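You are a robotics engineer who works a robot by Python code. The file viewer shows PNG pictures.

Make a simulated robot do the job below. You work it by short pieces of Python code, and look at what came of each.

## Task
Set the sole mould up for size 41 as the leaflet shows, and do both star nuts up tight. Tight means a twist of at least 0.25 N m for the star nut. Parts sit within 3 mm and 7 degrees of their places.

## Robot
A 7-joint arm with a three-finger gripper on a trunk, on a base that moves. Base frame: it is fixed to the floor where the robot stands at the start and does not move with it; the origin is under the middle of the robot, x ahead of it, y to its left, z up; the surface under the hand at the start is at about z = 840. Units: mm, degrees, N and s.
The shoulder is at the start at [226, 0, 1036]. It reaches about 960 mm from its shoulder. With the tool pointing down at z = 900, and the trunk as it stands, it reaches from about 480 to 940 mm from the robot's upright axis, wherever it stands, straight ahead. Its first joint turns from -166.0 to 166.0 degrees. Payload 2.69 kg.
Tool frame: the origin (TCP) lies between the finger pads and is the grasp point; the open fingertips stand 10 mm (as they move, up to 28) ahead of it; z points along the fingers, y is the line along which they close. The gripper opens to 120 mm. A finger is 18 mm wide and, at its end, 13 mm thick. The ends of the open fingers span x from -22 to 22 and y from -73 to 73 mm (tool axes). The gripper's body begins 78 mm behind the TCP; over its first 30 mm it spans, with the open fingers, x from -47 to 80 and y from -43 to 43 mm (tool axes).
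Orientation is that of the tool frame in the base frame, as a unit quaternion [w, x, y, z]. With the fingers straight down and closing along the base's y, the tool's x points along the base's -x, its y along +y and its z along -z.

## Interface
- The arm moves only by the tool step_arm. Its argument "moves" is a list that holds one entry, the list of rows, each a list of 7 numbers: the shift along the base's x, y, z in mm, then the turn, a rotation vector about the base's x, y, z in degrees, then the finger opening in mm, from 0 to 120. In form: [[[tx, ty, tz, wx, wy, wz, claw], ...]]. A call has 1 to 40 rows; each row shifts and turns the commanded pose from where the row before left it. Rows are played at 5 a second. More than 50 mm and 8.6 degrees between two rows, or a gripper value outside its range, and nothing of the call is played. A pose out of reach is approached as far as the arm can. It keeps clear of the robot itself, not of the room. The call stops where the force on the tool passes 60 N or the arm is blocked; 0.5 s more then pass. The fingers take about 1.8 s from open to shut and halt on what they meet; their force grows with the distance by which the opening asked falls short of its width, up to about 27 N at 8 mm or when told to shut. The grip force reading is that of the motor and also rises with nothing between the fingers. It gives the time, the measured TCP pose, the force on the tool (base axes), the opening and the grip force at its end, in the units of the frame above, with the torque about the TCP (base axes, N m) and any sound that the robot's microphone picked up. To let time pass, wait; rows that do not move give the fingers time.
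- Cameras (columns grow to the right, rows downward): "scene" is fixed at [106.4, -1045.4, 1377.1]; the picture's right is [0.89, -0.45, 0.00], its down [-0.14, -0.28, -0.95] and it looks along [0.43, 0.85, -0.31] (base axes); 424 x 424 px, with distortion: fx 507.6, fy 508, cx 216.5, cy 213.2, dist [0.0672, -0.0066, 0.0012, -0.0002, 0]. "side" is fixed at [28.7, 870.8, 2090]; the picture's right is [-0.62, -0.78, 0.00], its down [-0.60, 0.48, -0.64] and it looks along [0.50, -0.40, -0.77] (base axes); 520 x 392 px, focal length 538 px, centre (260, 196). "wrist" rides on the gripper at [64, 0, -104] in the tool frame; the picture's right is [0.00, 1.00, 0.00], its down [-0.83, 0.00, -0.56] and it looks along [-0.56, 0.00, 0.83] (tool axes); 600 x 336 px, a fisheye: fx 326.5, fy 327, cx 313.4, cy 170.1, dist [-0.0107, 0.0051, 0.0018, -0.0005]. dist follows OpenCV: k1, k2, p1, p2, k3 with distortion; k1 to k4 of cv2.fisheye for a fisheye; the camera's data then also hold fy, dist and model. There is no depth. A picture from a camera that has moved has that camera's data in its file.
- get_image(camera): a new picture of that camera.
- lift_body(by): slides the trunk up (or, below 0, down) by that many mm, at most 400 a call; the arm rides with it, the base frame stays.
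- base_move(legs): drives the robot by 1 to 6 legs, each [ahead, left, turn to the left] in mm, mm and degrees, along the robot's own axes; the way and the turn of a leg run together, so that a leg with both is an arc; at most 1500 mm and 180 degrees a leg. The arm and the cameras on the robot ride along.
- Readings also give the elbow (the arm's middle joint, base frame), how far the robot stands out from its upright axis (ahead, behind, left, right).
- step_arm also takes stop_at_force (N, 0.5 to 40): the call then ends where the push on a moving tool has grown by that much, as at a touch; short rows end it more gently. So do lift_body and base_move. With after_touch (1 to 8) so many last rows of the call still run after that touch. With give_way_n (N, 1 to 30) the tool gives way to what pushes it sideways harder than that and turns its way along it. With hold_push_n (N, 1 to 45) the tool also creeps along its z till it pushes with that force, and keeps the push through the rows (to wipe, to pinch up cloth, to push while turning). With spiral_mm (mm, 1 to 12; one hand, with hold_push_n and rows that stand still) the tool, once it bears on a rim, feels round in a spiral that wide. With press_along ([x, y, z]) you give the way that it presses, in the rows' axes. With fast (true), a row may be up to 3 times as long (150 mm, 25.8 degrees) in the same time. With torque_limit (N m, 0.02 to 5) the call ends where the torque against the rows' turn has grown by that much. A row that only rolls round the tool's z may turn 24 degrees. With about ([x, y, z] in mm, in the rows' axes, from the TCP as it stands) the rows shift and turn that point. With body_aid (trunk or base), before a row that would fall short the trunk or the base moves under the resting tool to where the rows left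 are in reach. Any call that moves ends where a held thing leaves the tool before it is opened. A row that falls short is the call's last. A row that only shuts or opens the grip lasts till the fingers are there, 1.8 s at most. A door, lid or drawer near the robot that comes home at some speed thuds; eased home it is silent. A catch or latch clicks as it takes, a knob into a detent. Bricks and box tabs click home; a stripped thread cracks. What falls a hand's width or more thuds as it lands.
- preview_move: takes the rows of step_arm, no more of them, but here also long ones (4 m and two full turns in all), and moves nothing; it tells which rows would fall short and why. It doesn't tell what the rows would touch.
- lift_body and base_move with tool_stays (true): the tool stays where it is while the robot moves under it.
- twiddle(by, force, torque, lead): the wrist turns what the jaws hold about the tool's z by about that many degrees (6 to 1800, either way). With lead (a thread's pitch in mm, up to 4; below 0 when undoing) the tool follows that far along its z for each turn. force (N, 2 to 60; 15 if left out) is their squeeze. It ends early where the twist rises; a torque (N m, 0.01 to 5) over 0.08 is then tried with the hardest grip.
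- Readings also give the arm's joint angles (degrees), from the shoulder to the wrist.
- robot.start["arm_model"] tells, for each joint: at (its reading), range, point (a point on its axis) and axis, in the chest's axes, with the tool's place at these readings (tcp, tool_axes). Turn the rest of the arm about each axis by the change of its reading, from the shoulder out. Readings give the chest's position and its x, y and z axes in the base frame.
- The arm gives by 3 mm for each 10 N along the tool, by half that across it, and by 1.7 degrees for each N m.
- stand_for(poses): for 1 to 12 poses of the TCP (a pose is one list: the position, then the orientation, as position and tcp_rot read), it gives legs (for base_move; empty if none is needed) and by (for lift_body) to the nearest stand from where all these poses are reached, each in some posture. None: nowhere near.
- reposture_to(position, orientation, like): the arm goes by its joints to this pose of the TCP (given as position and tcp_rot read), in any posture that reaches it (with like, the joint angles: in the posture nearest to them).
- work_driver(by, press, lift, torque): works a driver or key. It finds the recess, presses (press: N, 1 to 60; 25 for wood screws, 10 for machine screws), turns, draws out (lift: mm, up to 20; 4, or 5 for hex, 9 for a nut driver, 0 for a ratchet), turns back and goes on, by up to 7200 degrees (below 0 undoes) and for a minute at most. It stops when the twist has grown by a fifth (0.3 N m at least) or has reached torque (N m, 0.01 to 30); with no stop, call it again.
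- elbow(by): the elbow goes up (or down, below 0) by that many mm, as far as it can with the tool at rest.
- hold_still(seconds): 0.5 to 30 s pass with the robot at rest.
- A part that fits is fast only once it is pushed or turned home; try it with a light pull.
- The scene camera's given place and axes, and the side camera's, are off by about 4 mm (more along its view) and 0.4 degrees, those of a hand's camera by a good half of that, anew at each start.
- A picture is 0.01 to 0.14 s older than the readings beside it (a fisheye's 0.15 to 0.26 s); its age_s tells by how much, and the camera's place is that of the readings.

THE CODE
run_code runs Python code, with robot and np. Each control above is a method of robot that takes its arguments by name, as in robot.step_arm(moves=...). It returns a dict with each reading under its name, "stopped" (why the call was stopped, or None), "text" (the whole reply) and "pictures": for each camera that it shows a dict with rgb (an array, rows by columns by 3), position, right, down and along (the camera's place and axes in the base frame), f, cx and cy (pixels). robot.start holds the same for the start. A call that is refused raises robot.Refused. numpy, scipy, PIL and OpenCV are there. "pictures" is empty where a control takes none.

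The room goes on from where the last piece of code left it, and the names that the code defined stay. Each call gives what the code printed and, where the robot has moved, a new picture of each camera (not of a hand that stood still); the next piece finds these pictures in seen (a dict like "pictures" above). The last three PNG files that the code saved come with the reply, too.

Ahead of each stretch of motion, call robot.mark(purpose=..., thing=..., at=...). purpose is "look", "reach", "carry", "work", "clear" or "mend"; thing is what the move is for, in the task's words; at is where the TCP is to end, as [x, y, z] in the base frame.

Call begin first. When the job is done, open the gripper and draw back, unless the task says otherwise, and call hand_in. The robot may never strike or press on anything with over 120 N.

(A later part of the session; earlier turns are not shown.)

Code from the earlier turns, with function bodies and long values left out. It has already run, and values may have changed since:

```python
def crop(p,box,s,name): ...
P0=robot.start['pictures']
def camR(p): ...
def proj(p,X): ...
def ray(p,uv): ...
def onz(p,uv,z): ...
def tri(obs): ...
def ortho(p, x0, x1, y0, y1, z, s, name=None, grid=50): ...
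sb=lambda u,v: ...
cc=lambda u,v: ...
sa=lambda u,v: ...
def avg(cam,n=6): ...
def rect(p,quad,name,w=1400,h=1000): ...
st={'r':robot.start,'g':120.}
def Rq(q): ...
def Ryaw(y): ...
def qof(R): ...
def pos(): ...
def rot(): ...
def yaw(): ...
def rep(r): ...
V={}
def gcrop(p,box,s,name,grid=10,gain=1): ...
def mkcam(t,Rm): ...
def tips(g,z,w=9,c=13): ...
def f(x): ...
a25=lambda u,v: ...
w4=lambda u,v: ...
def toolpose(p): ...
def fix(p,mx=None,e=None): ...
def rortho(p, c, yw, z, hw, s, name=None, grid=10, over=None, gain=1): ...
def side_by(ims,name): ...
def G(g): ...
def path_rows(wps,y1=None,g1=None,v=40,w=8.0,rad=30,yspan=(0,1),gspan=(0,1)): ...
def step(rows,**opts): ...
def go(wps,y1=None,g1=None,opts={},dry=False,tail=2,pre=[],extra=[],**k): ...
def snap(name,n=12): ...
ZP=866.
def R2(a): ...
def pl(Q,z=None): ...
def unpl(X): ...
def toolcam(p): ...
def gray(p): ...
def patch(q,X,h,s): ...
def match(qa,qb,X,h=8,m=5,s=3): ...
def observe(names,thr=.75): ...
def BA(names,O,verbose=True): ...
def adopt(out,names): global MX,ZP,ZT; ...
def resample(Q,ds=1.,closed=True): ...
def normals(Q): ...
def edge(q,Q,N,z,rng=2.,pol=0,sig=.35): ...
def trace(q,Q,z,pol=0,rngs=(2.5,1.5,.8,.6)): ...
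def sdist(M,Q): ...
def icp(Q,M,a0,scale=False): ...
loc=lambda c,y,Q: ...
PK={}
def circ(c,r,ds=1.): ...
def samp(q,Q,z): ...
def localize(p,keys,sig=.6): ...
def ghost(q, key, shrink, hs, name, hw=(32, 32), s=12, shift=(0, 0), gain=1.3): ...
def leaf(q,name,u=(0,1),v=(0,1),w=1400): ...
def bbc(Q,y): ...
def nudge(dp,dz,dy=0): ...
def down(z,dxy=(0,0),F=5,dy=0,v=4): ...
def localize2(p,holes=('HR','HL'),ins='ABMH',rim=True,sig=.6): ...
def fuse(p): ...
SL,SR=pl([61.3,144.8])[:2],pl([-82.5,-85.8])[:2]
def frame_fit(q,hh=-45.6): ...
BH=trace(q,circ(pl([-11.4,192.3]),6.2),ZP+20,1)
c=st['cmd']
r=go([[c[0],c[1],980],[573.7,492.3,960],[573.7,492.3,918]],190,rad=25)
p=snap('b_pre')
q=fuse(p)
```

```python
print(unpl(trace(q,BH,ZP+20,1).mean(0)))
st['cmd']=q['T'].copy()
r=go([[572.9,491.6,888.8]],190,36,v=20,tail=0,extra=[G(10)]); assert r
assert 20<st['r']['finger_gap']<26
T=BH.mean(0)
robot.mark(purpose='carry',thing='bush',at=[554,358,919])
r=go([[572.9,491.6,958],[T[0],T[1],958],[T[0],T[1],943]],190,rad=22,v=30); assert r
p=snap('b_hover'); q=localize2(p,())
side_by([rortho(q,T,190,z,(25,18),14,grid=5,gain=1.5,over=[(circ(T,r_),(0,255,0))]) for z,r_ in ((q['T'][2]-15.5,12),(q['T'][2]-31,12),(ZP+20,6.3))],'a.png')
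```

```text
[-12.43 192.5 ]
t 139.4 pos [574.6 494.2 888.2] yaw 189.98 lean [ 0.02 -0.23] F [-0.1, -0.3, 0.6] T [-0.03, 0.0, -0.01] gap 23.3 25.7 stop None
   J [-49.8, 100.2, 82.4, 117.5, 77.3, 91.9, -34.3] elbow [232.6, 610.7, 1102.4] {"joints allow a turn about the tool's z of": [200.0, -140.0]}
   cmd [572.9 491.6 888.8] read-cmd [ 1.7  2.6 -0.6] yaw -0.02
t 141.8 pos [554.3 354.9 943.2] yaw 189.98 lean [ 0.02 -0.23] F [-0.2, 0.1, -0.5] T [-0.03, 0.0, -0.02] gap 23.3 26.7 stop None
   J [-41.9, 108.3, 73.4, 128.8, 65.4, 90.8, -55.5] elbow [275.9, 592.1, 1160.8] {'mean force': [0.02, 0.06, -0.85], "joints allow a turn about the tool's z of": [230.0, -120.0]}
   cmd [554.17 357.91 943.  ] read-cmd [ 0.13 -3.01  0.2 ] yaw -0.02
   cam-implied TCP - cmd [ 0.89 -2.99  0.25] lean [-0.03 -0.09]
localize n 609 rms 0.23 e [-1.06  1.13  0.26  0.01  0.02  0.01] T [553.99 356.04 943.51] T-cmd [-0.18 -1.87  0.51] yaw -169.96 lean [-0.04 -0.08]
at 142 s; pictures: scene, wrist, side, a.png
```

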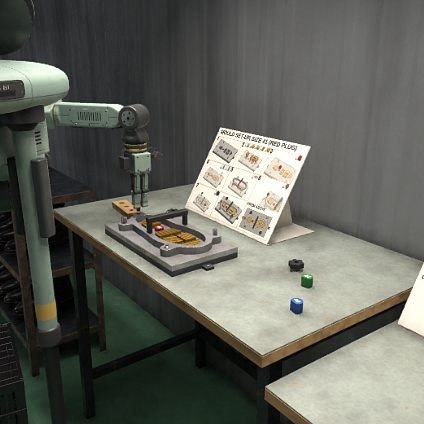

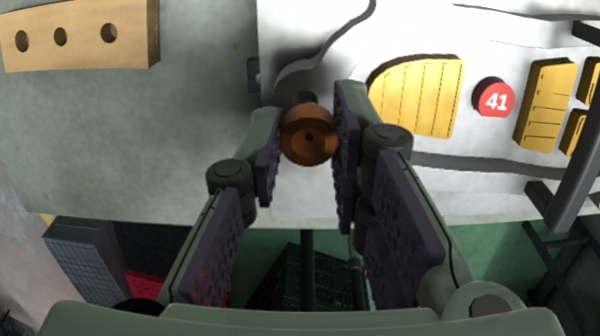

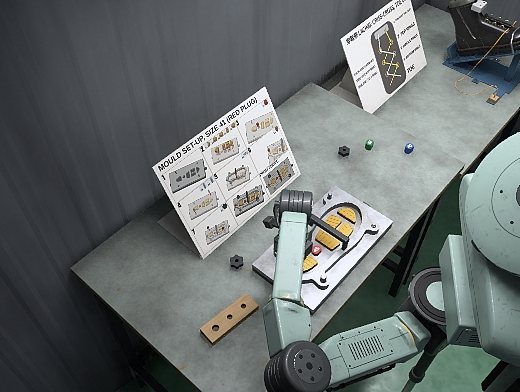

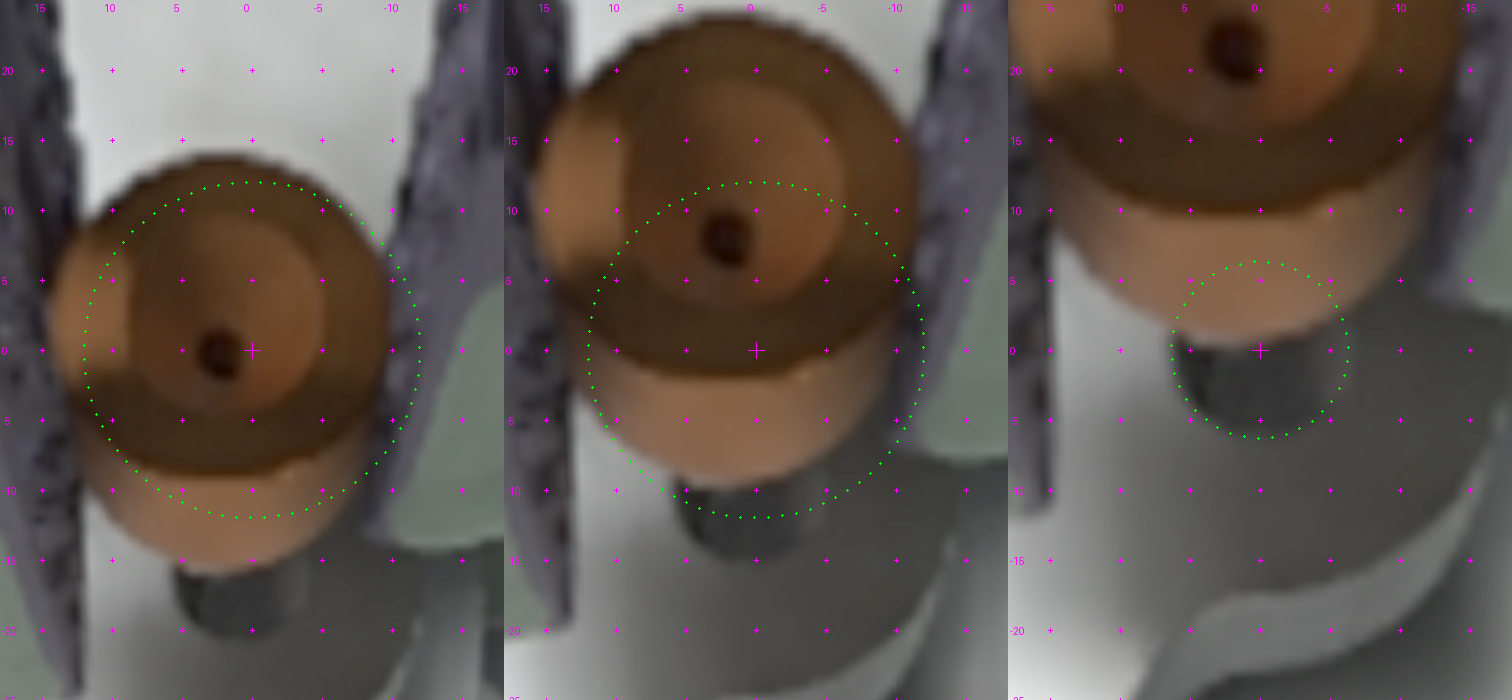

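```python
nudge((1.8,2.1),-4)
T=pl([-13,193])[:2]
p=snap('b_hover2'); q=localize2(p,())
side_by([rortho(q,T,190,z,(25,18),14,grid=5,gain=1.5,over=[(circ(T,r_),(0,255,0))]) for z,r_ in ((q['T'][2]-15.5,11.8),(q['T'][2]-31,11.8),(ZP+20,6.3))],'a.png')
```

```text
t 142.5 pos [556.2 358.9 939. ] yaw 189.98 lean [ 0.02 -0.23] F [0.0, 0.3, -0.3] T [-0.02, 0.02, 0.02] gap 23.3 27.1 stop None
   J [-42.0, 108.0, 74.0, 128.7, 65.9, 90.6, -55.1] elbow [279.7, 593.5, 1154.8] {'mean force': [0.1, -0.05, -0.85], "joints allow a turn about the tool's z of": [230.0, -120.0]}
   cmd [555.58 360.29 939.  ] read-cmd [ 0.62 -1.39  0.  ] yaw -0.02
   cam-implied TCP - cmd [ 0.46 -1.66  2.19] lean [-0.15 -0.11]
localize n 604 rms 0.22 e [-0.55  0.46 -0.92  0.06 -0.04 -0.01] T [555.5  359.09 940.27] T-cmd [-0.08 -1.2   1.27] yaw -169.94 lean [-0.11 -0.05]
at 143 s; pictures: scene, wrist, side, a.png
```

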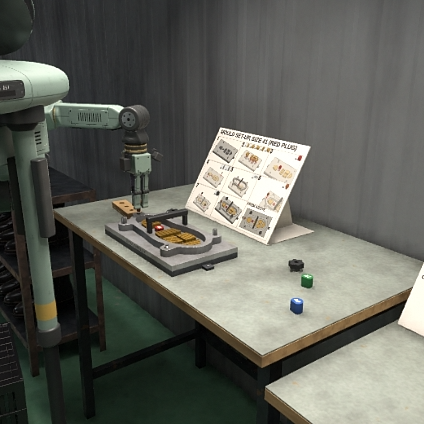

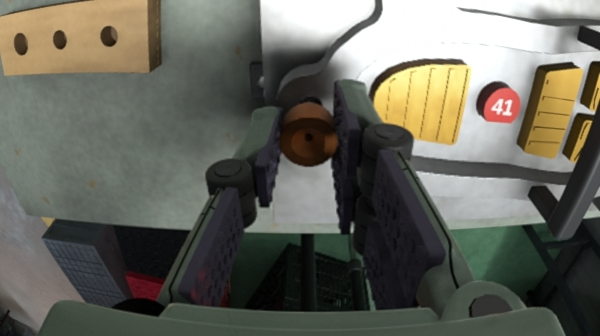

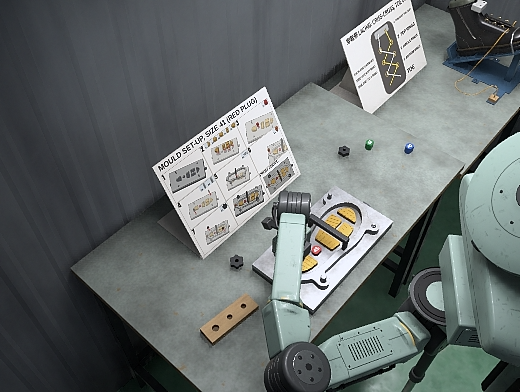

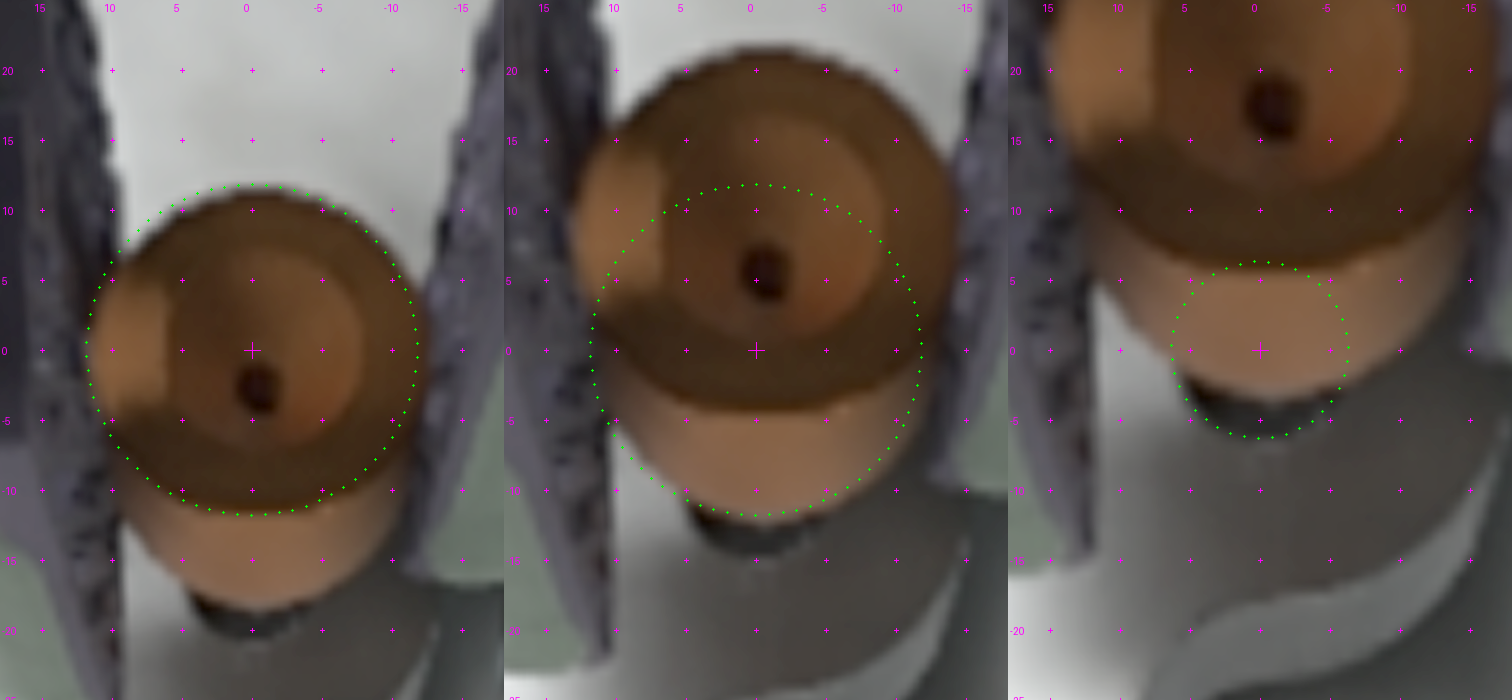

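```python
down(915.5,R2(10)@[0,-.55],F=12)
```

```text
t 144.2 pos [555.2 358.7 918. ] yaw 189.98 lean [ 0.13 -0.22] F [0.0, -3.4, 10.9] T [-0.04, 0.02, 0.0] gap 23.3 27.2 stop None
   J [-41.9, 106.7, 77.1, 130.0, 68.8, 88.6, -55.5] elbow [279.4, 595.3, 1147.5] {"joints allow a turn about the tool's z of": [230.0, -120.0]}
   cmd [555.68 359.75 915.5 ] read-cmd [-0.48 -1.05  2.5 ] yaw -0.02
at 144 s; pictures: scene, wrist, side
```

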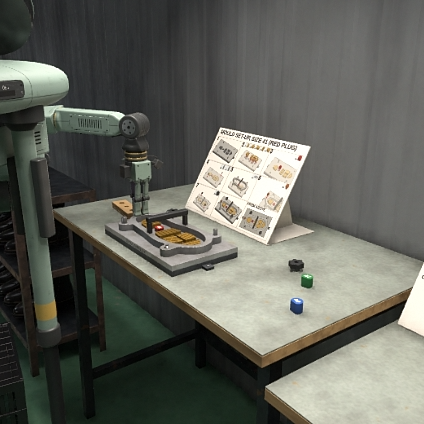

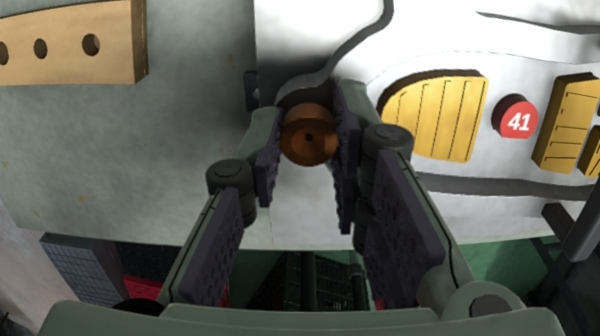

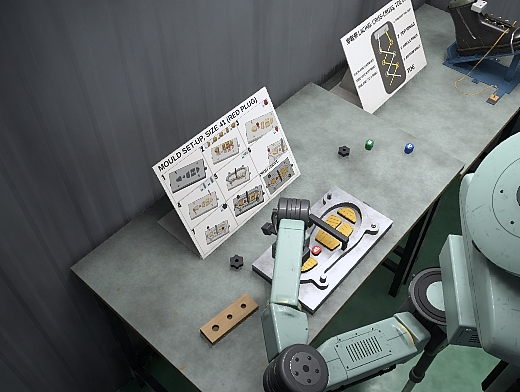

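```python
side_by([rortho(fix(V[n]),(691,426),0,860,(32,32),6,grid=10,gain=1.8) for n in ('f1_done','m_hover3','f2_hover','fr_up')],'a.png')
side_by([rortho(fix(V[n]),(810,-95),0,860,(32,32),6,grid=10,gain=1.8) for n in ('start','base1','n_hover','toe_done')],'b.png')
side_by([gcrop(P0['scene'],(280,250,312,282),14,None,grid=0,gain=2),gcrop(V['base1'],(40,130,100,190),8,None,grid=0,gain=2),gcrop(V['m_hover3'],(495,230,555,290),8,None,grid=0,gain=2)],'c.png')
```

```text
at 144 s; pictures: a.png, b.png, c.png
```

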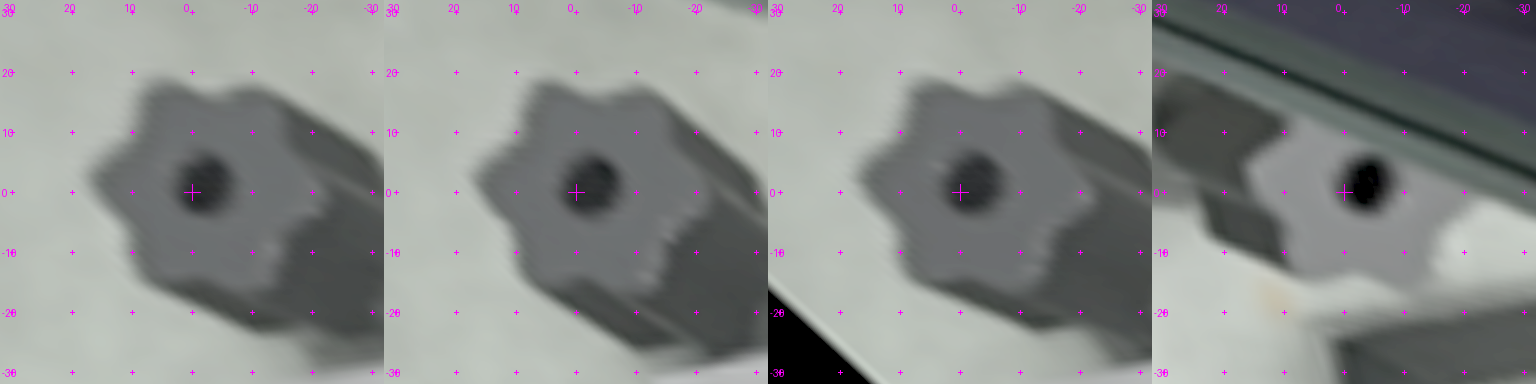

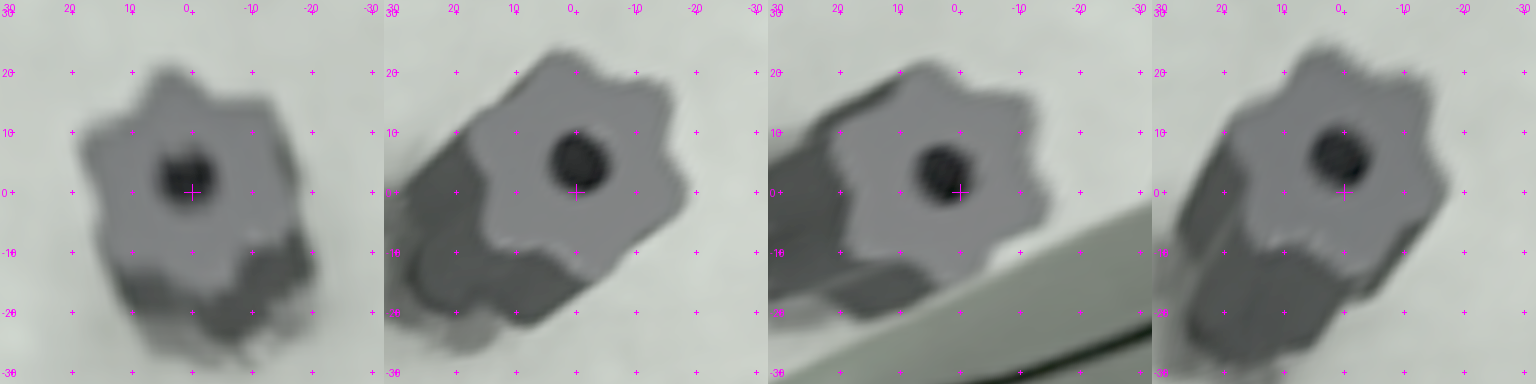

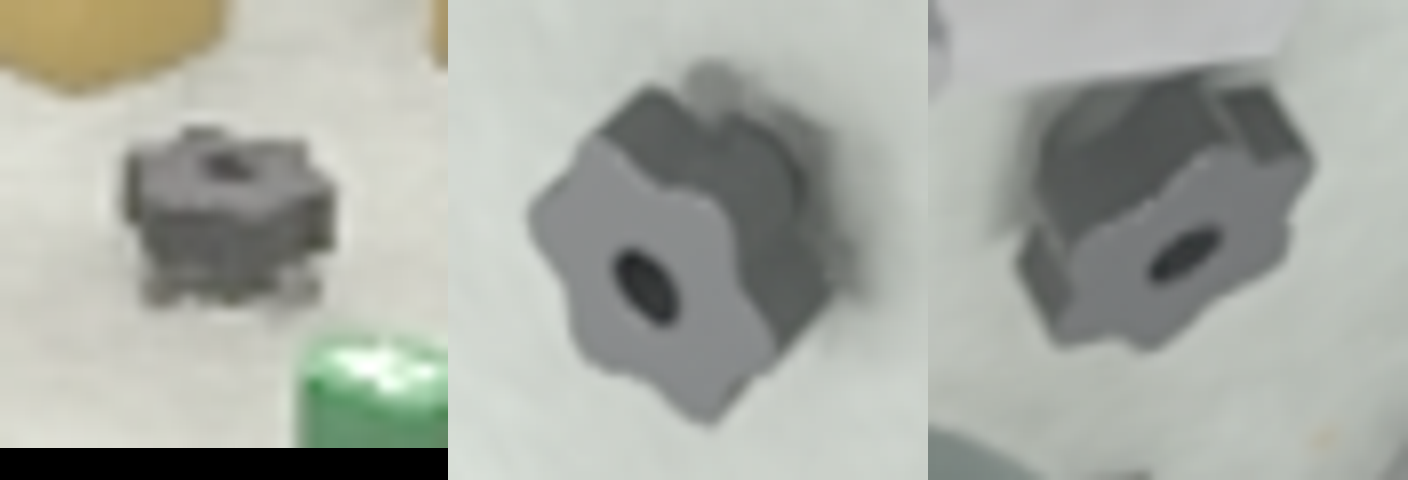

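```python
robot.mark(purpose='clear',thing='bush',at=[555,359,960])
step([[0,-.4,2.5,0,0,0,40],G(40)])
c=st['cmd']
robot.mark(purpose='reach',thing='first star nut',at=[692,423,871])
r=go([[c[0],c[1],958],[692,423.3,945],[692,423.3,903]],266,56,yspan=(.1,.88),gspan=(.2,.7),rad=22); assert r
p=snap('s1_pre'); q=localize2(p,())
rortho(q,(692,423.3),266,859.6,(28,28),14,'a.png',grid=5,gain=1.8)
```

```text
t 145.0 pos [554.6 361.4 917.3] yaw 189.98 lean [ 0.13 -0.22] F [-1.2, 1.7, 3.2] T [-0.04, 0.01, 0.04] gap 39.6 0.0 stop None
   J [-42.2, 106.7, 76.9, 130.0, 68.7, 88.7, -55.3] elbow [276.2, 592.7, 1146.6] {"joints allow a turn about the tool's z of": [230.0, -120.0]}
   cmd [555.68 359.35 918.  ] read-cmd [-1.08  2.05 -0.7 ] yaw -0.02
t 148.0 pos [692.  423.7 901.9] yaw 266.03 lean [0.08 0.08] F [0.4, -1.2, -0.6] T [0.03, 0.02, 0.0] gap 55.9 0.0 stop None
   J [-28.0, 107.5, 89.3, 102.0, 72.8, 86.9, -115.5] elbow [362.5, 570.0, 1146.2] {'mean force': [0.5, -0.25, -0.42], "joints allow a turn about the tool's z of": [290.0, -60.0]}
   cmd [692.  423.3 903. ] read-cmd [ 0.   0.4 -1.1] yaw 0.03
   cam-implied TCP - cmd [ 0.16 -0.63 -1.15] lean [0.04 0.04]
localize n 60 rms 0.23 e [-0.69  1.01 -0.23  0.04 -0.14 -0.18] T [691.46 423.68 901.62] T-cmd [-0.54  0.38 -1.38] yaw -94.08 lean [0.18 0.08]
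at 148 s; pictures: scene, wrist, side, a.png
```

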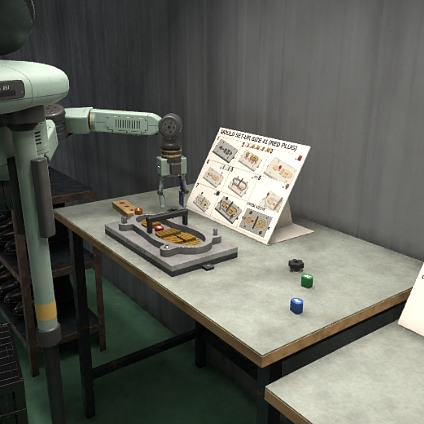

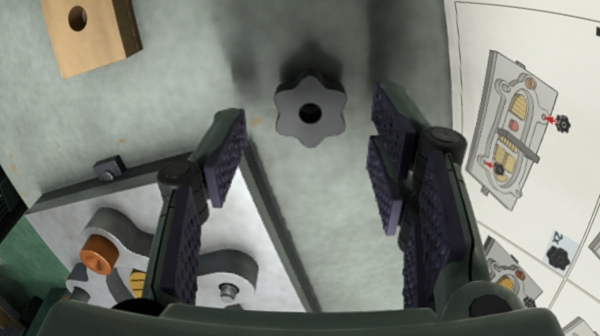

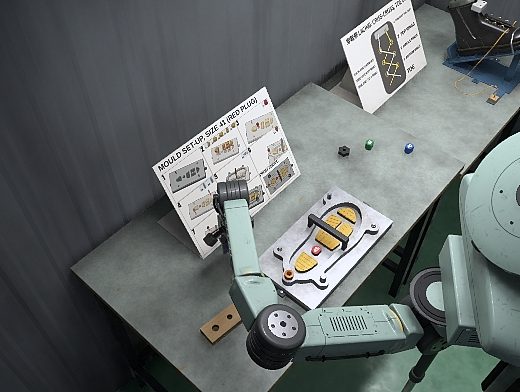

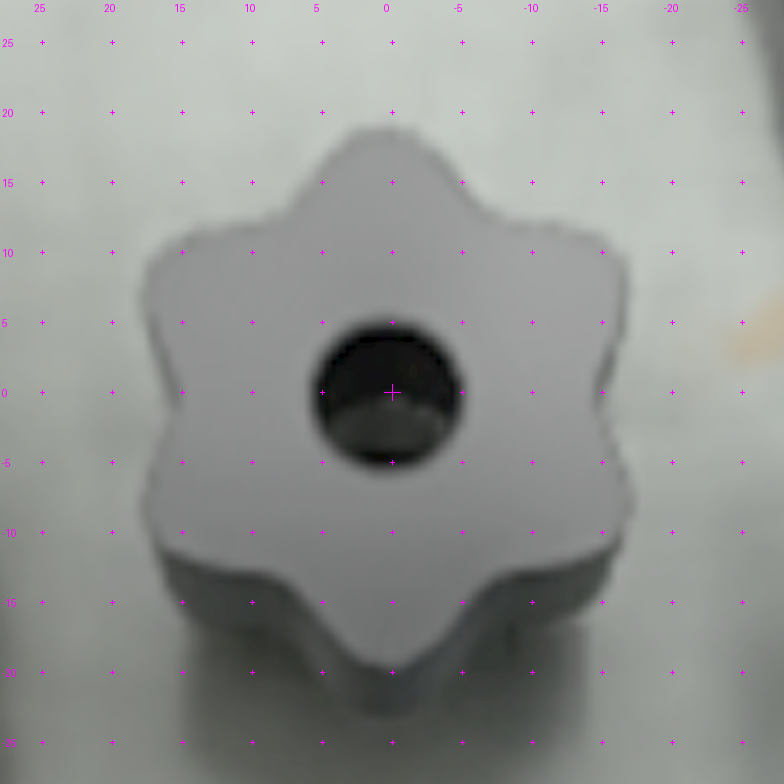

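```python
st['cmd']=q['T'].copy()
r=go([[692.2,423.3,871.7]],266.3,46,v=20,tail=0,extra=[G(22)]); assert r
assert 30<st['r']['finger_gap']<40
SL=pl([60.9,144.7])[:2]
robot.mark(purpose='carry',thing='first star nut',at=[635,323,929])
r=go([[692.2,423.3,955],[SL[0],SL[1],955],[SL[0],SL[1],940]],295,rad=20,v=30,yspan=(.15,.9)); assert r
p=snap('s1_hover'); q=localize2(p,())
def nutview(q,S_,ht=-12):
    side_by([rortho(q,S_,q['yaw'],z,(30,24),11,grid=5,gain=1.6,over=[(circ(S_,r_),(0,255,0)) for r_ in rr]) for z,rr in ((q['T'][2]+ht,(5.3,19.3)),(ZP+20,(6.5,17)))],'a.png')
    H_=trace(q,circ(q['T'],5.3),q['T'][2]+ht,1); print('nut centre - stud',H_.mean(0)-S_,'in hand',(H_.mean(0)-q['T'][:2])@R2(q['yaw']),np.ptp(H_,axis=0))
nutview(q,SL)
```

```text
t 149.9 pos [693.  422.6 873.1] yaw 266.03 lean [0.08 0.08] F [0.2, 0.0, 1.2] T [0.01, -0.01, 0.01] gap 33.0 26.5 stop None
   J [-27.7, 105.6, 92.0, 103.1, 75.2, 84.5, -116.2] elbow [365.5, 575.7, 1133.3] {"joints allow a turn about the tool's z of": [290.0, -60.0]}
   cmd [692.2 423.3 871.7] read-cmd [ 0.8 -0.7  1.4] yaw -0.27
t 152.3 pos [635.1 321.8 938.9] yaw 295.07 lean [0.16 0.04] F [0.6, -0.6, -1.1] T [0.02, 0.0, 0.01] gap 33.0 26.0 stop None
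   J [-26.9, 109.6, 79.9, 116.4, 68.1, 89.8, -162.1] elbow [364.4, 566.1, 1165.3] {'mean force': [-0.15, -0.17, -0.69], "joints allow a turn about the tool's z of": [340.0, -10.0]}
   cmd [634.85 323.08 940.  ] read-cmd [ 0.25 -1.28 -1.1 ] yaw 0.07
   cam-implied TCP - cmd [ 0.43 -1.27  0.44] lean [ 0.11 -0.09]
localize n 443 rms 0.24 e [-1.17  1.85  0.27  0.11 -0.08  0.1 ] T [634.11 323.66 940.71] T-cmd [-0.74  0.58  0.71] yaw -64.74 lean [0.19 0.03]
nut centre - stud [-1.03  0.92] in hand [-0.43 -0.12] [11.11 11.1 ]
at 152 s; pictures: scene, wrist, side, a.png
```

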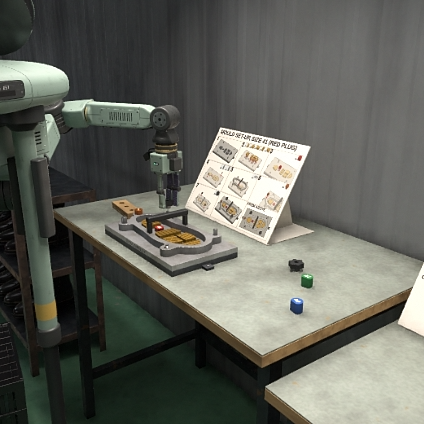

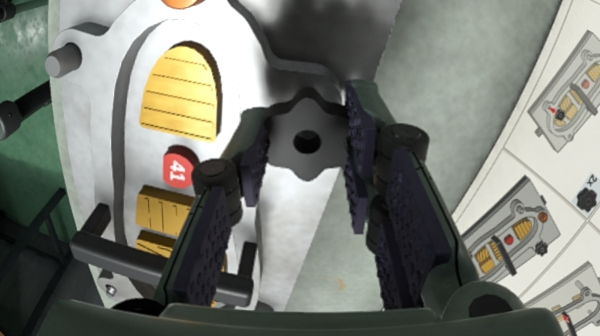

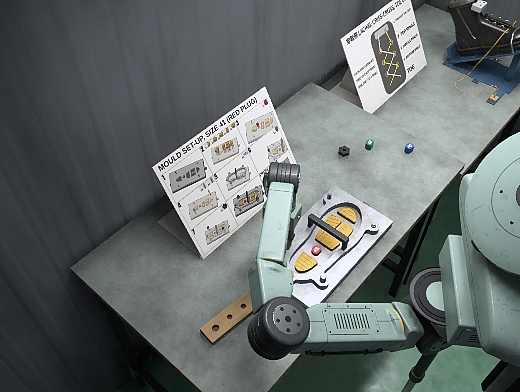

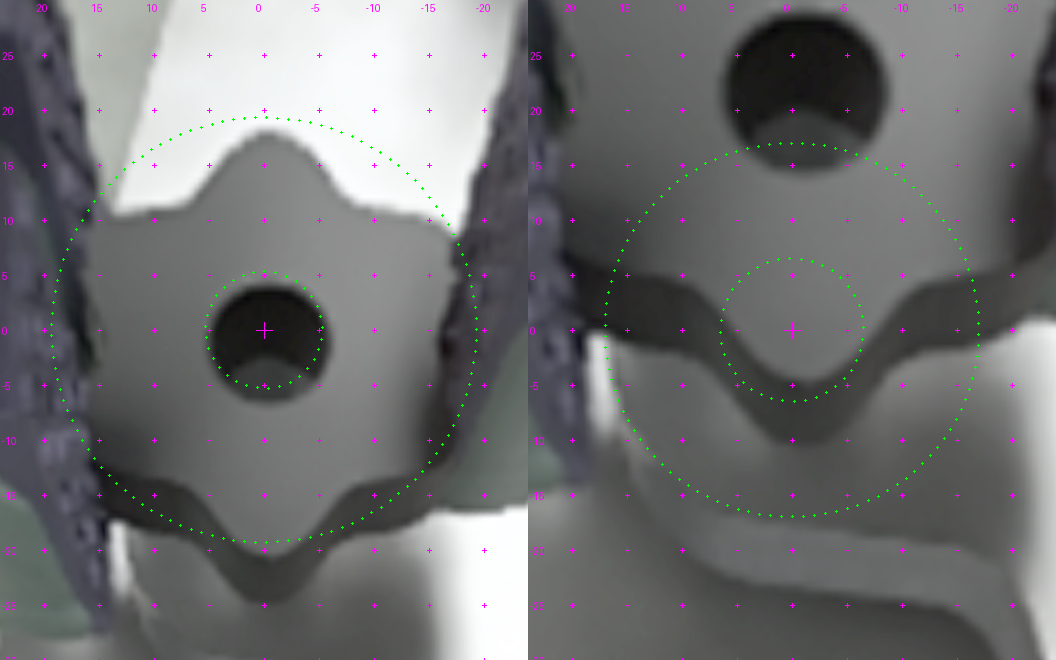

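```python
down(921,(.9,-.65),F=5,v=2.5)
p=snap('s1_touch'); q=localize2(p,()); nutview(q,SL,-12.5)
```

```text
t 154.6 pos [635.1 322.2 927.5] yaw 295.07 lean [0.22 0.13] F [-0.1, 0.8, 0.2] T [0.01, 0.05, -0.01] gap 33.0 26.4 stop stopped in row 9: the force on the tool changed by as much as was asked; the commanded pose now lies on the row's line, as far along as the tool got
   J [-26.7, 109.0, 81.4, 117.0, 69.3, 88.7, -162.3] elbow [365.6, 565.1, 1158.3] {"joints allow a turn about the tool's z of": [340.0, -10.0], 'stopped in row 9': "the force on the tool changed by as much as was asked; the commanded pose now lies on the row's line, as far along as the tool got"}
   planned end [635.75 322.43 921.  ]
   cam-implied TCP - cmd [-1.48 -0.21  1.39] lean [-0.03 -0.01]
localize n 415 rms 0.23 e [ 0.42  1.32 -0.4   0.17 -0.27  0.13] T [634.68 323.53 928.49] T-cmd [-1.07  1.11  0.99] yaw -64.77 lean [0.24 0.17]
nut centre - stud [-0.34  0.61] in hand [-0.21 -0.1 ] [11.06 11.04]
at 155 s; pictures: scene, wrist, side, a.png
```

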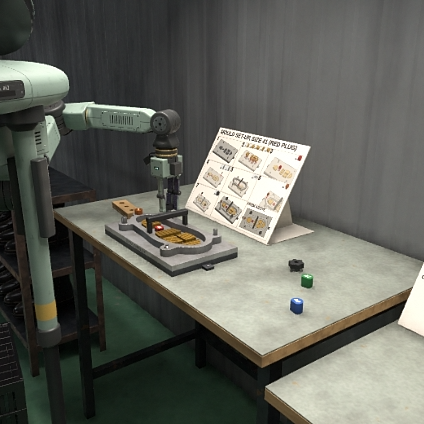

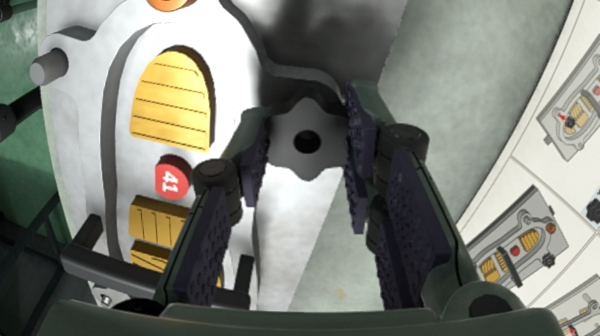

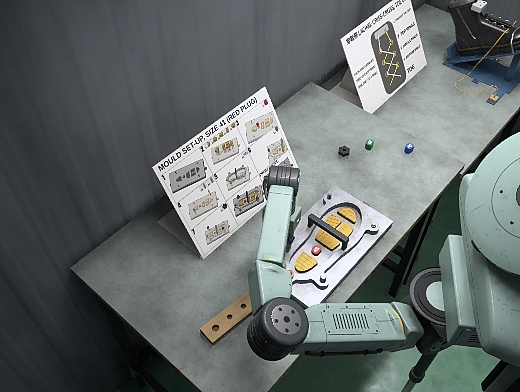

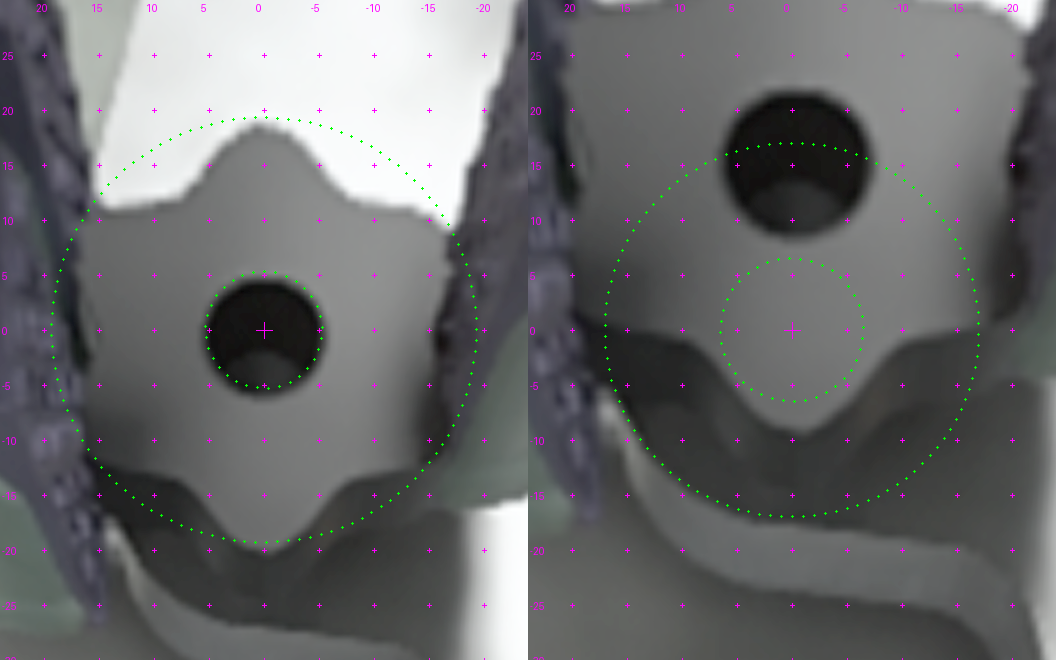

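```python
robot.mark(purpose='work',thing='first star nut',at=[635,323,922])
r=step([[0,0,0,0,0,-23,22]]*14,hold_push_n=5,torque_limit=.3); print(r['text'])
```

```text
t 158.3 pos [636.2 322.3 926.7] yaw -27.18 lean [0.14 0.08] F [5.6, 1.1, 5.6] T [0.01, 0.05, 0.03] gap 33.0 25.9 stop None
   J [-20.9, 87.1, 68.3, 117.1, 82.7, 110.5, 154.5] elbow [405.1, 569.4, 1031.0] {"joints allow a turn about the tool's z of": [10.0, -330.0]}
   planned end [635.75 322.43 927.5 ]
t: 158.3
position: [636.2, 322.3, 926.7]
tcp_rot: [0.001, 0.235, 0.972, 0.001]
contact_force: [5.6, 1.1, 5.6]
wrist_torque: [0.01, 0.05, 0.03]
finger_gap: 33.0
finger_force: 25.9
joint angles: [-20.9, 87.1, 68.3, 117.1, 82.7, 110.5, 154.5]
elbow: [405.1, 569.4, 1031.0]
joints allow a turn about the tool's z of: [10.0, -330.0]
trunk travel left (down, up): [-613.0, 0.0]
robot x, y, heading: [59.4, 96.1, 44.4]
stands out: [645.0, 306.0, 306.0, 306.0]
chest position: [152.3, 184.8, 1036.8]
chest axes: [[0.7158, 0.6983, 0.0], [-0.6983, 0.7158, 0.0001], [0.0, -0.0001, 1.0]]
at 158 s; pictures: scene, wrist, side
```

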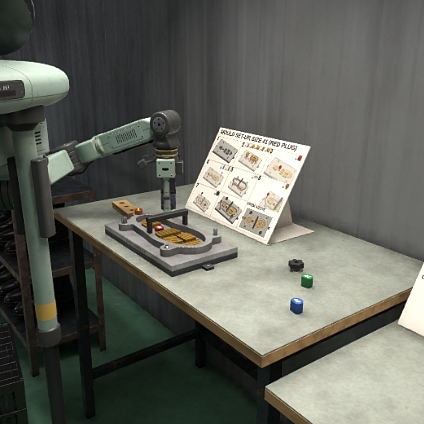

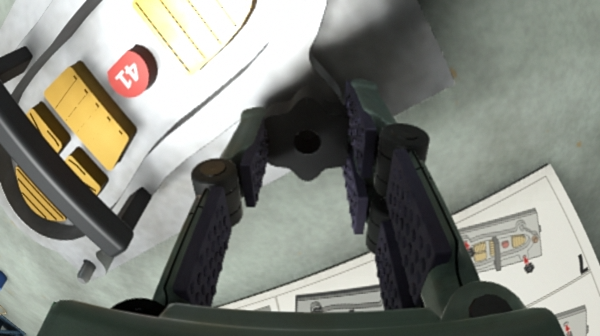

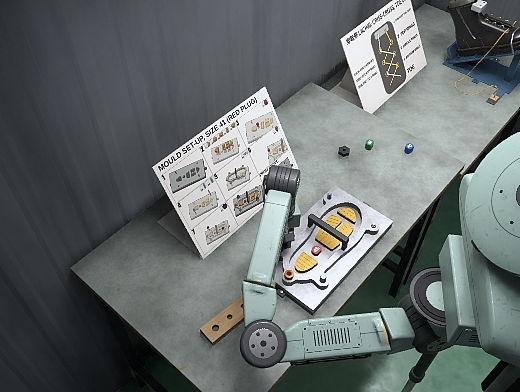

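```python
def stroke(S_,back=300,fwd=300,dxy=(0,0),push=4,tl=.3):
    n=int(np.ceil(back/23.5))
    step([[dxy[0],dxy[1],0,0,0,0,50],G(50)]+[[0,0,0,0,0,back/n,50]]*n+[G(50)]*2)
    p=snap('tmp',8); q=localize2(p,())
    z=np.arange(908,918,.25); o=[]
    H_=trace(q,circ(S_,5.3),q['T'][2]-12.5,1); uv=proj(q,np.r_[H_.mean(0),q['T'][2]-12.5])
    d=[np.linalg.norm(onz(q,uv,a)[:2]-S_) for a in z]; print('   nut top z if on axis',z[np.argmin(d)],'miss %.2f'%min(d),'TCP-stud',q['T'][:2]-S_)
    return q
q=stroke(SL,dxy=(.6,.1))
nutview(q,SL,-12.5)
```

```text
t 162.4 pos [634.5 322.1 925.1] yaw 273.49 lean [0.4  0.09] F [0.9, 1.1, 0.2] T [0.01, 0.01, -0.01] gap 49.2 0.0 stop None
   J [-26.7, 107.8, 80.9, 117.3, 70.4, 89.4, -141.1] elbow [366.7, 565.7, 1152.3] {'mean force': [-0.25, -0.08, -0.04], "joints allow a turn about the tool's z of": [310.0, -30.0]}
   cmd [636.8 322.4 926.7] read-cmd [-2.3 -0.3 -1.6] yaw 0.49
   cam-implied TCP - cmd [ 0.22 -0.69 -1.6 ] lean [0.28 0.02]
localize n 55 rms 0.27 e [-0.79  0.41 -0.38  0.04 -0.14 -0.05] T [636.23 322.11 924.72] T-cmd [-0.57 -0.29 -1.98] yaw -86.49 lean [0.41 0.06]
   nut top z if on axis 915.25 miss 1.40 TCP-stud [ 1.39 -0.96]
nut centre - stud [ 1.47 -1.63] in hand [0.67 0.04] [11.35 11.11]
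at 162 s; pictures: scene, wrist, side, a.png
```

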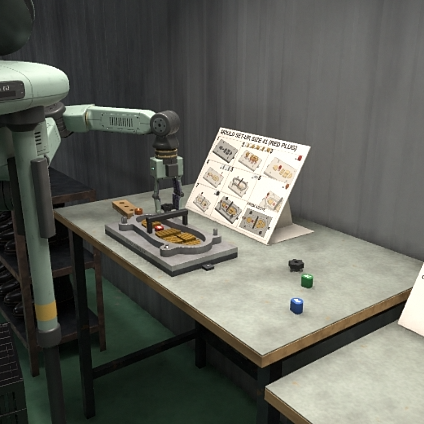

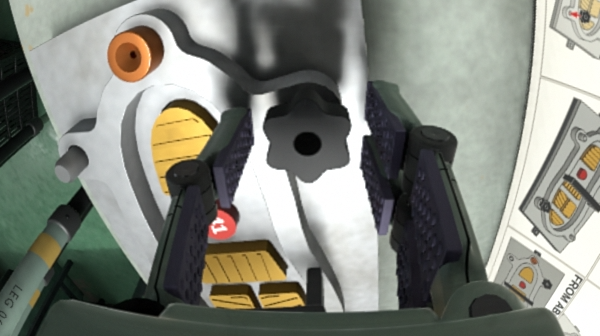

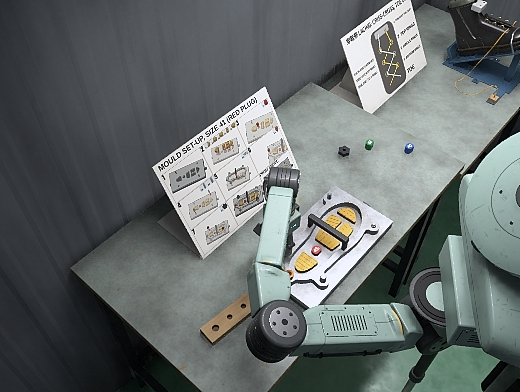

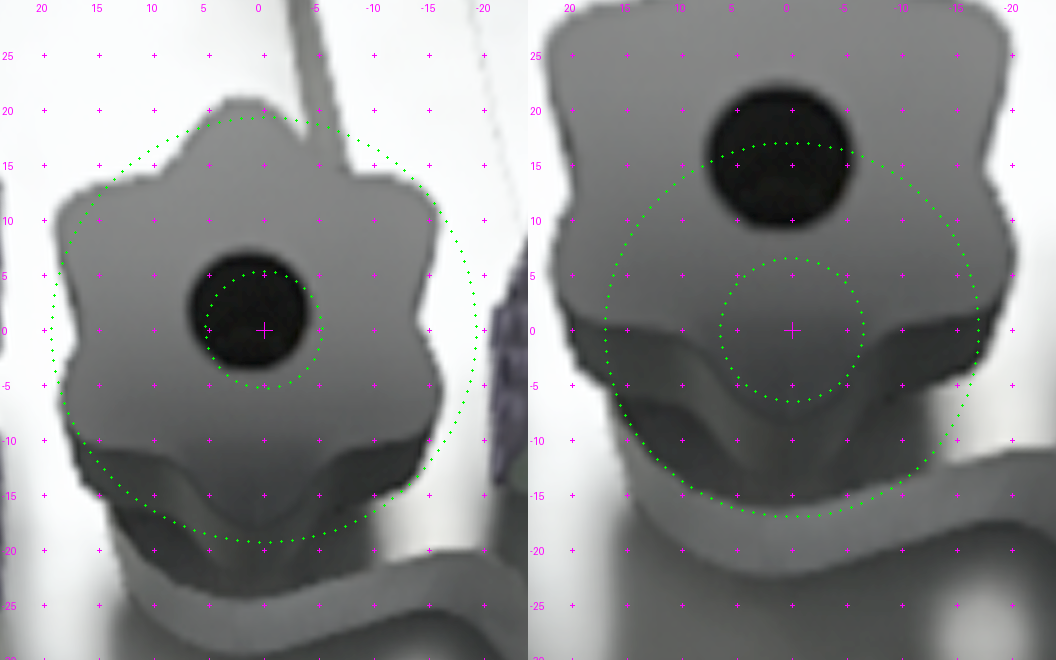

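```python
def turn(fwd=300,push=4,tl=.3,per=23.5):
    n=int(np.ceil(fwd/per))
    step([G(22)])
    r=step([[0,0,0,0,0,-fwd/n,22]]*n,hold_push_n=push,torque_limit=tl)
    if r['stopped']: 
        st['yaw']=st['yaw']+fwd/2; st['yaw']=yaw(); print('yaw now',st['yaw'])
    return r
r=turn()
```

```text
t 163.4 pos [634.3 322.  925.2] yaw 272.84 lean [0.32 0.17] F [-1.1, -1.1, 0.9] T [0.0, 0.08, -0.03] gap 32.9 26.6 stop None
   J [-26.7, 107.8, 80.9, 117.3, 70.4, 89.5, -140.6] elbow [366.7, 565.7, 1152.3] {'mean force': [-0.2, 0.24, 0.07], "joints allow a turn about the tool's z of": [310.0, -30.0]}
   cmd [636.8 322.4 926.7] read-cmd [-2.5 -0.4 -1.5] yaw -0.16
t 166.9 pos [634.5 322.6 923.5] yaw -27.07 lean [0.19 0.31] F [-0.8, 0.2, 4.3] T [0.03, 0.02, 0.07] gap 32.9 26.3 stop None
   J [-21.1, 87.5, 69.0, 117.2, 82.6, 110.0, 154.4] elbow [403.7, 568.1, 1033.0] {"joints allow a turn about the tool's z of": [10.0, -330.0]}
   planned end [636.8 322.4 926.7]
at 167 s; pictures: scene, wrist, side
```

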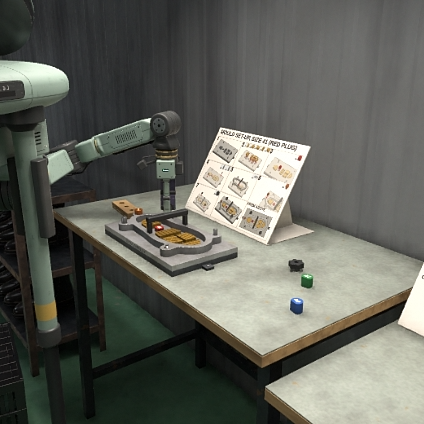

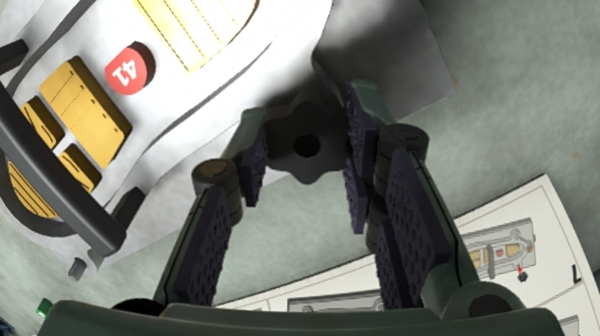

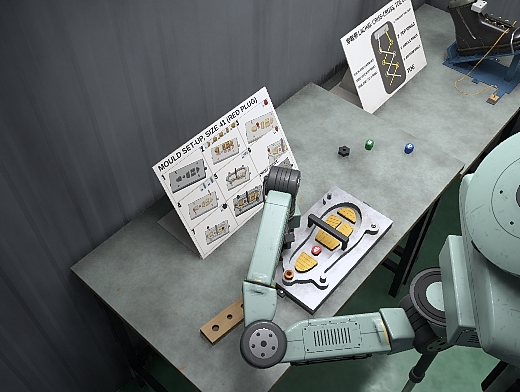

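```python
def rewind(back=300,dxy=(0,0),dz=1.3):
    n=int(np.ceil(back/23.5))
    return step([[dxy[0],dxy[1],dz,0,0,0,50],G(50)]+[[0,0,0,0,0,back/n,50]]*n)
rewind(); r=turn(tl=.15)
```

```text
t 170.3 pos [636.7 321.1 923.7] yaw 273.24 lean [0.24 0.09] F [0.0, 0.2, 0.3] T [0.0, 0.02, 0.05] gap 49.5 0.1 stop None
   J [-26.6, 108.2, 81.6, 117.3, 70.3, 88.8, -140.8] elbow [366.9, 564.9, 1153.6] {"joints allow a turn about the tool's z of": [310.0, -30.0]}
   cmd [634.5 322.6 924.8] read-cmd [ 2.2 -1.5 -1.1] yaw 0.24
t 171.2 pos [634.8 322.1 923.3] yaw 273.24 lean [0.16 0.  ] F [-2.2, -0.6, 0.5] T [-0.01, 0.06, 0.0] gap 32.9 26.6 stop None
   J [-26.6, 108.2, 81.6, 117.3, 70.1, 88.8, -140.8] elbow [366.9, 564.9, 1153.6] {'mean force': [-0.97, 0.07, 0.14], "joints allow a turn about the tool's z of": [310.0, -30.0]}
   cmd [634.5 322.6 924.8] read-cmd [ 0.3 -0.5 -1.5] yaw 0.24
t 174.7 pos [635.8 321.7 921.6] yaw -26.93 lean [0.19 0.31] F [-0.5, 2.8, 3.5] T [-0.03, -0.11, 0.02] gap 32.9 26.9 stop None
   J [-21.2, 87.8, 69.5, 117.2, 82.6, 109.3, 154.4] elbow [400.6, 569.7, 1035.3] {"joints allow a turn about the tool's z of": [10.0, -330.0]}
   planned end [634.5 322.6 924.8]
at 175 s; pictures: scene, wrist, side
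```

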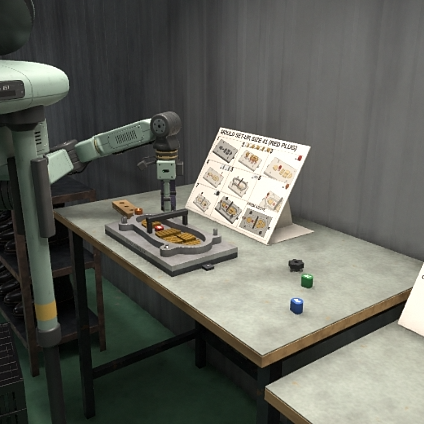

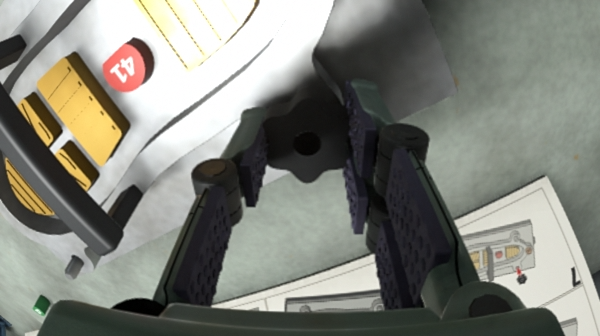

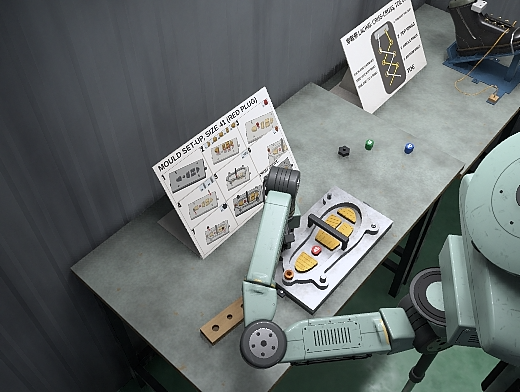

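```python
rewind(dxy=(-.1,.3)); r=turn(tl=.15)
```

```text
t 178.1 pos [634.5 321.8 921.7] yaw 273.24 lean [ 0.25 -0.07] F [-1.0, -0.2, -0.4] T [0.01, 0.02, -0.01] gap 49.5 0.0 stop None
   J [-26.6, 108.3, 81.9, 117.5, 70.3, 88.3, -140.9] elbow [368.3, 561.0, 1155.1] {"joints allow a turn about the tool's z of": [310.0, -30.0]}
   cmd [635.7 322.  922.9] read-cmd [-1.2 -0.2 -1.2] yaw 0.24
t 179.0 pos [634.1 321.7 921.7] yaw 273.24 lean [0.16 0.  ] F [-1.6, -1.2, 0.0] T [-0.01, 0.05, 0.02] gap 33.0 26.4 stop None
   J [-26.6, 108.4, 81.9, 117.5, 70.2, 88.3, -140.9] elbow [368.3, 561.0, 1155.1] {'mean force': [-0.46, 0.05, 0.07], "joints allow a turn about the tool's z of": [310.0, -30.0]}
   cmd [635.7 322.  922.9] read-cmd [-1.6 -0.3 -1.2] yaw 0.24
t 182.4 pos [637.1 322.7 920.1] yaw -27.07 lean [0.36 0.03] F [4.6, 2.2, 3.6] T [-0.12, -0.14, 0.04] gap 33.0 26.7 stop None
   J [-21.4, 87.7, 69.7, 117.4, 82.8, 108.8, 154.5] elbow [399.8, 566.8, 1035.7] {"joints allow a turn about the tool's z of": [10.0, -330.0]}
   planned end [635.7 322.  922.9]
at 182 s; pictures: scene, wrist, side
```

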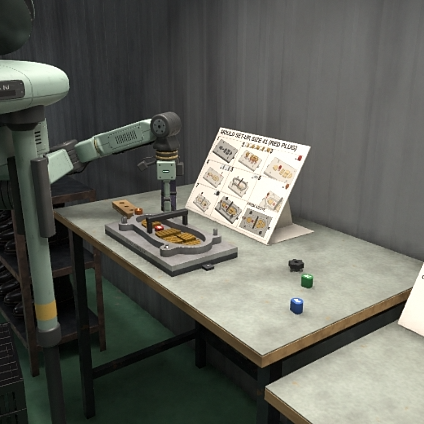

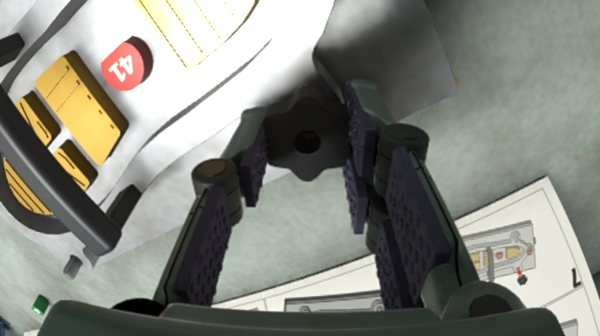

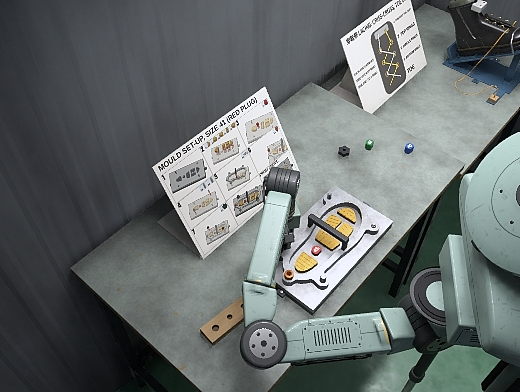

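```python
rewind(dxy=(.3,.2)); rep(robot.hold_still(seconds=.5))
p=snap('s1_mid'); q=localize2(p,())
def localize3(p):
    # start from the fused reading if the plain fit finds few edges
    return localize2(p,())
q0=fix(V['tmp'])
side_by([rortho(k,SL,273,z,(30,24),8,grid=5,gain=1.6,over=[(circ(SL,r_),(0,255,0)) for r_ in (5.3,19.3)]) for k,z in ((q0,913),(q,909),(q0,887),(q,887))],'a.png')
rortho(q,pl([0,100]),10,ZP,(100,110),4,'b.png',over=[(p['used'],(0,255,0))]+[(PK[k],(255,0,0)) for k in 'HMP'],grid=50)
gcrop(avg('scene',4),(150,180,200,225),18,'c.png',grid=0,gain=1.5)
```

```text
t 185.8 pos [635.5 321.7 921.9] yaw 273.24 lean [0.32 0.17] F [0.4, -0.2, -0.5] T [0.0, -0.01, -0.01] gap 49.8 0.0 stop None
   J [-26.7, 108.6, 82.0, 117.7, 70.1, 88.1, -140.9] elbow [366.4, 564.7, 1154.6] {"joints allow a turn about the tool's z of": [310.0, -30.0]}
   cmd [637.4 322.9 921.4] read-cmd [-1.9 -1.2  0.5] yaw 0.24
t 186.3 pos [635.6 321.6 921.9] yaw 272.92 lean [0.24 0.09] F [0.1, 0.8, -0.8] T [-0.02, -0.04, -0.01] gap 49.8 0.0 stop None
   J [-26.6, 108.6, 82.0, 117.6, 70.1, 88.1, -140.6] elbow [366.4, 564.7, 1154.6] {'mean force': [0.11, -0.07, 0.12]}
   cam-implied TCP - cmd [-2.28 -1.76 -0.64] lean [ 0.17 -0.04]
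localize n 406 rms 0.21 e [-0.51  1.11  1.12  0.27 -0.07  0.2 ] T [634.61 322.25 921.88] T-cmd [-2.79 -0.65  0.48] yaw -86.97 lean [0.23 0.23]
at 186 s; pictures: scene, wrist, side, a.png, b.png, c.png
```

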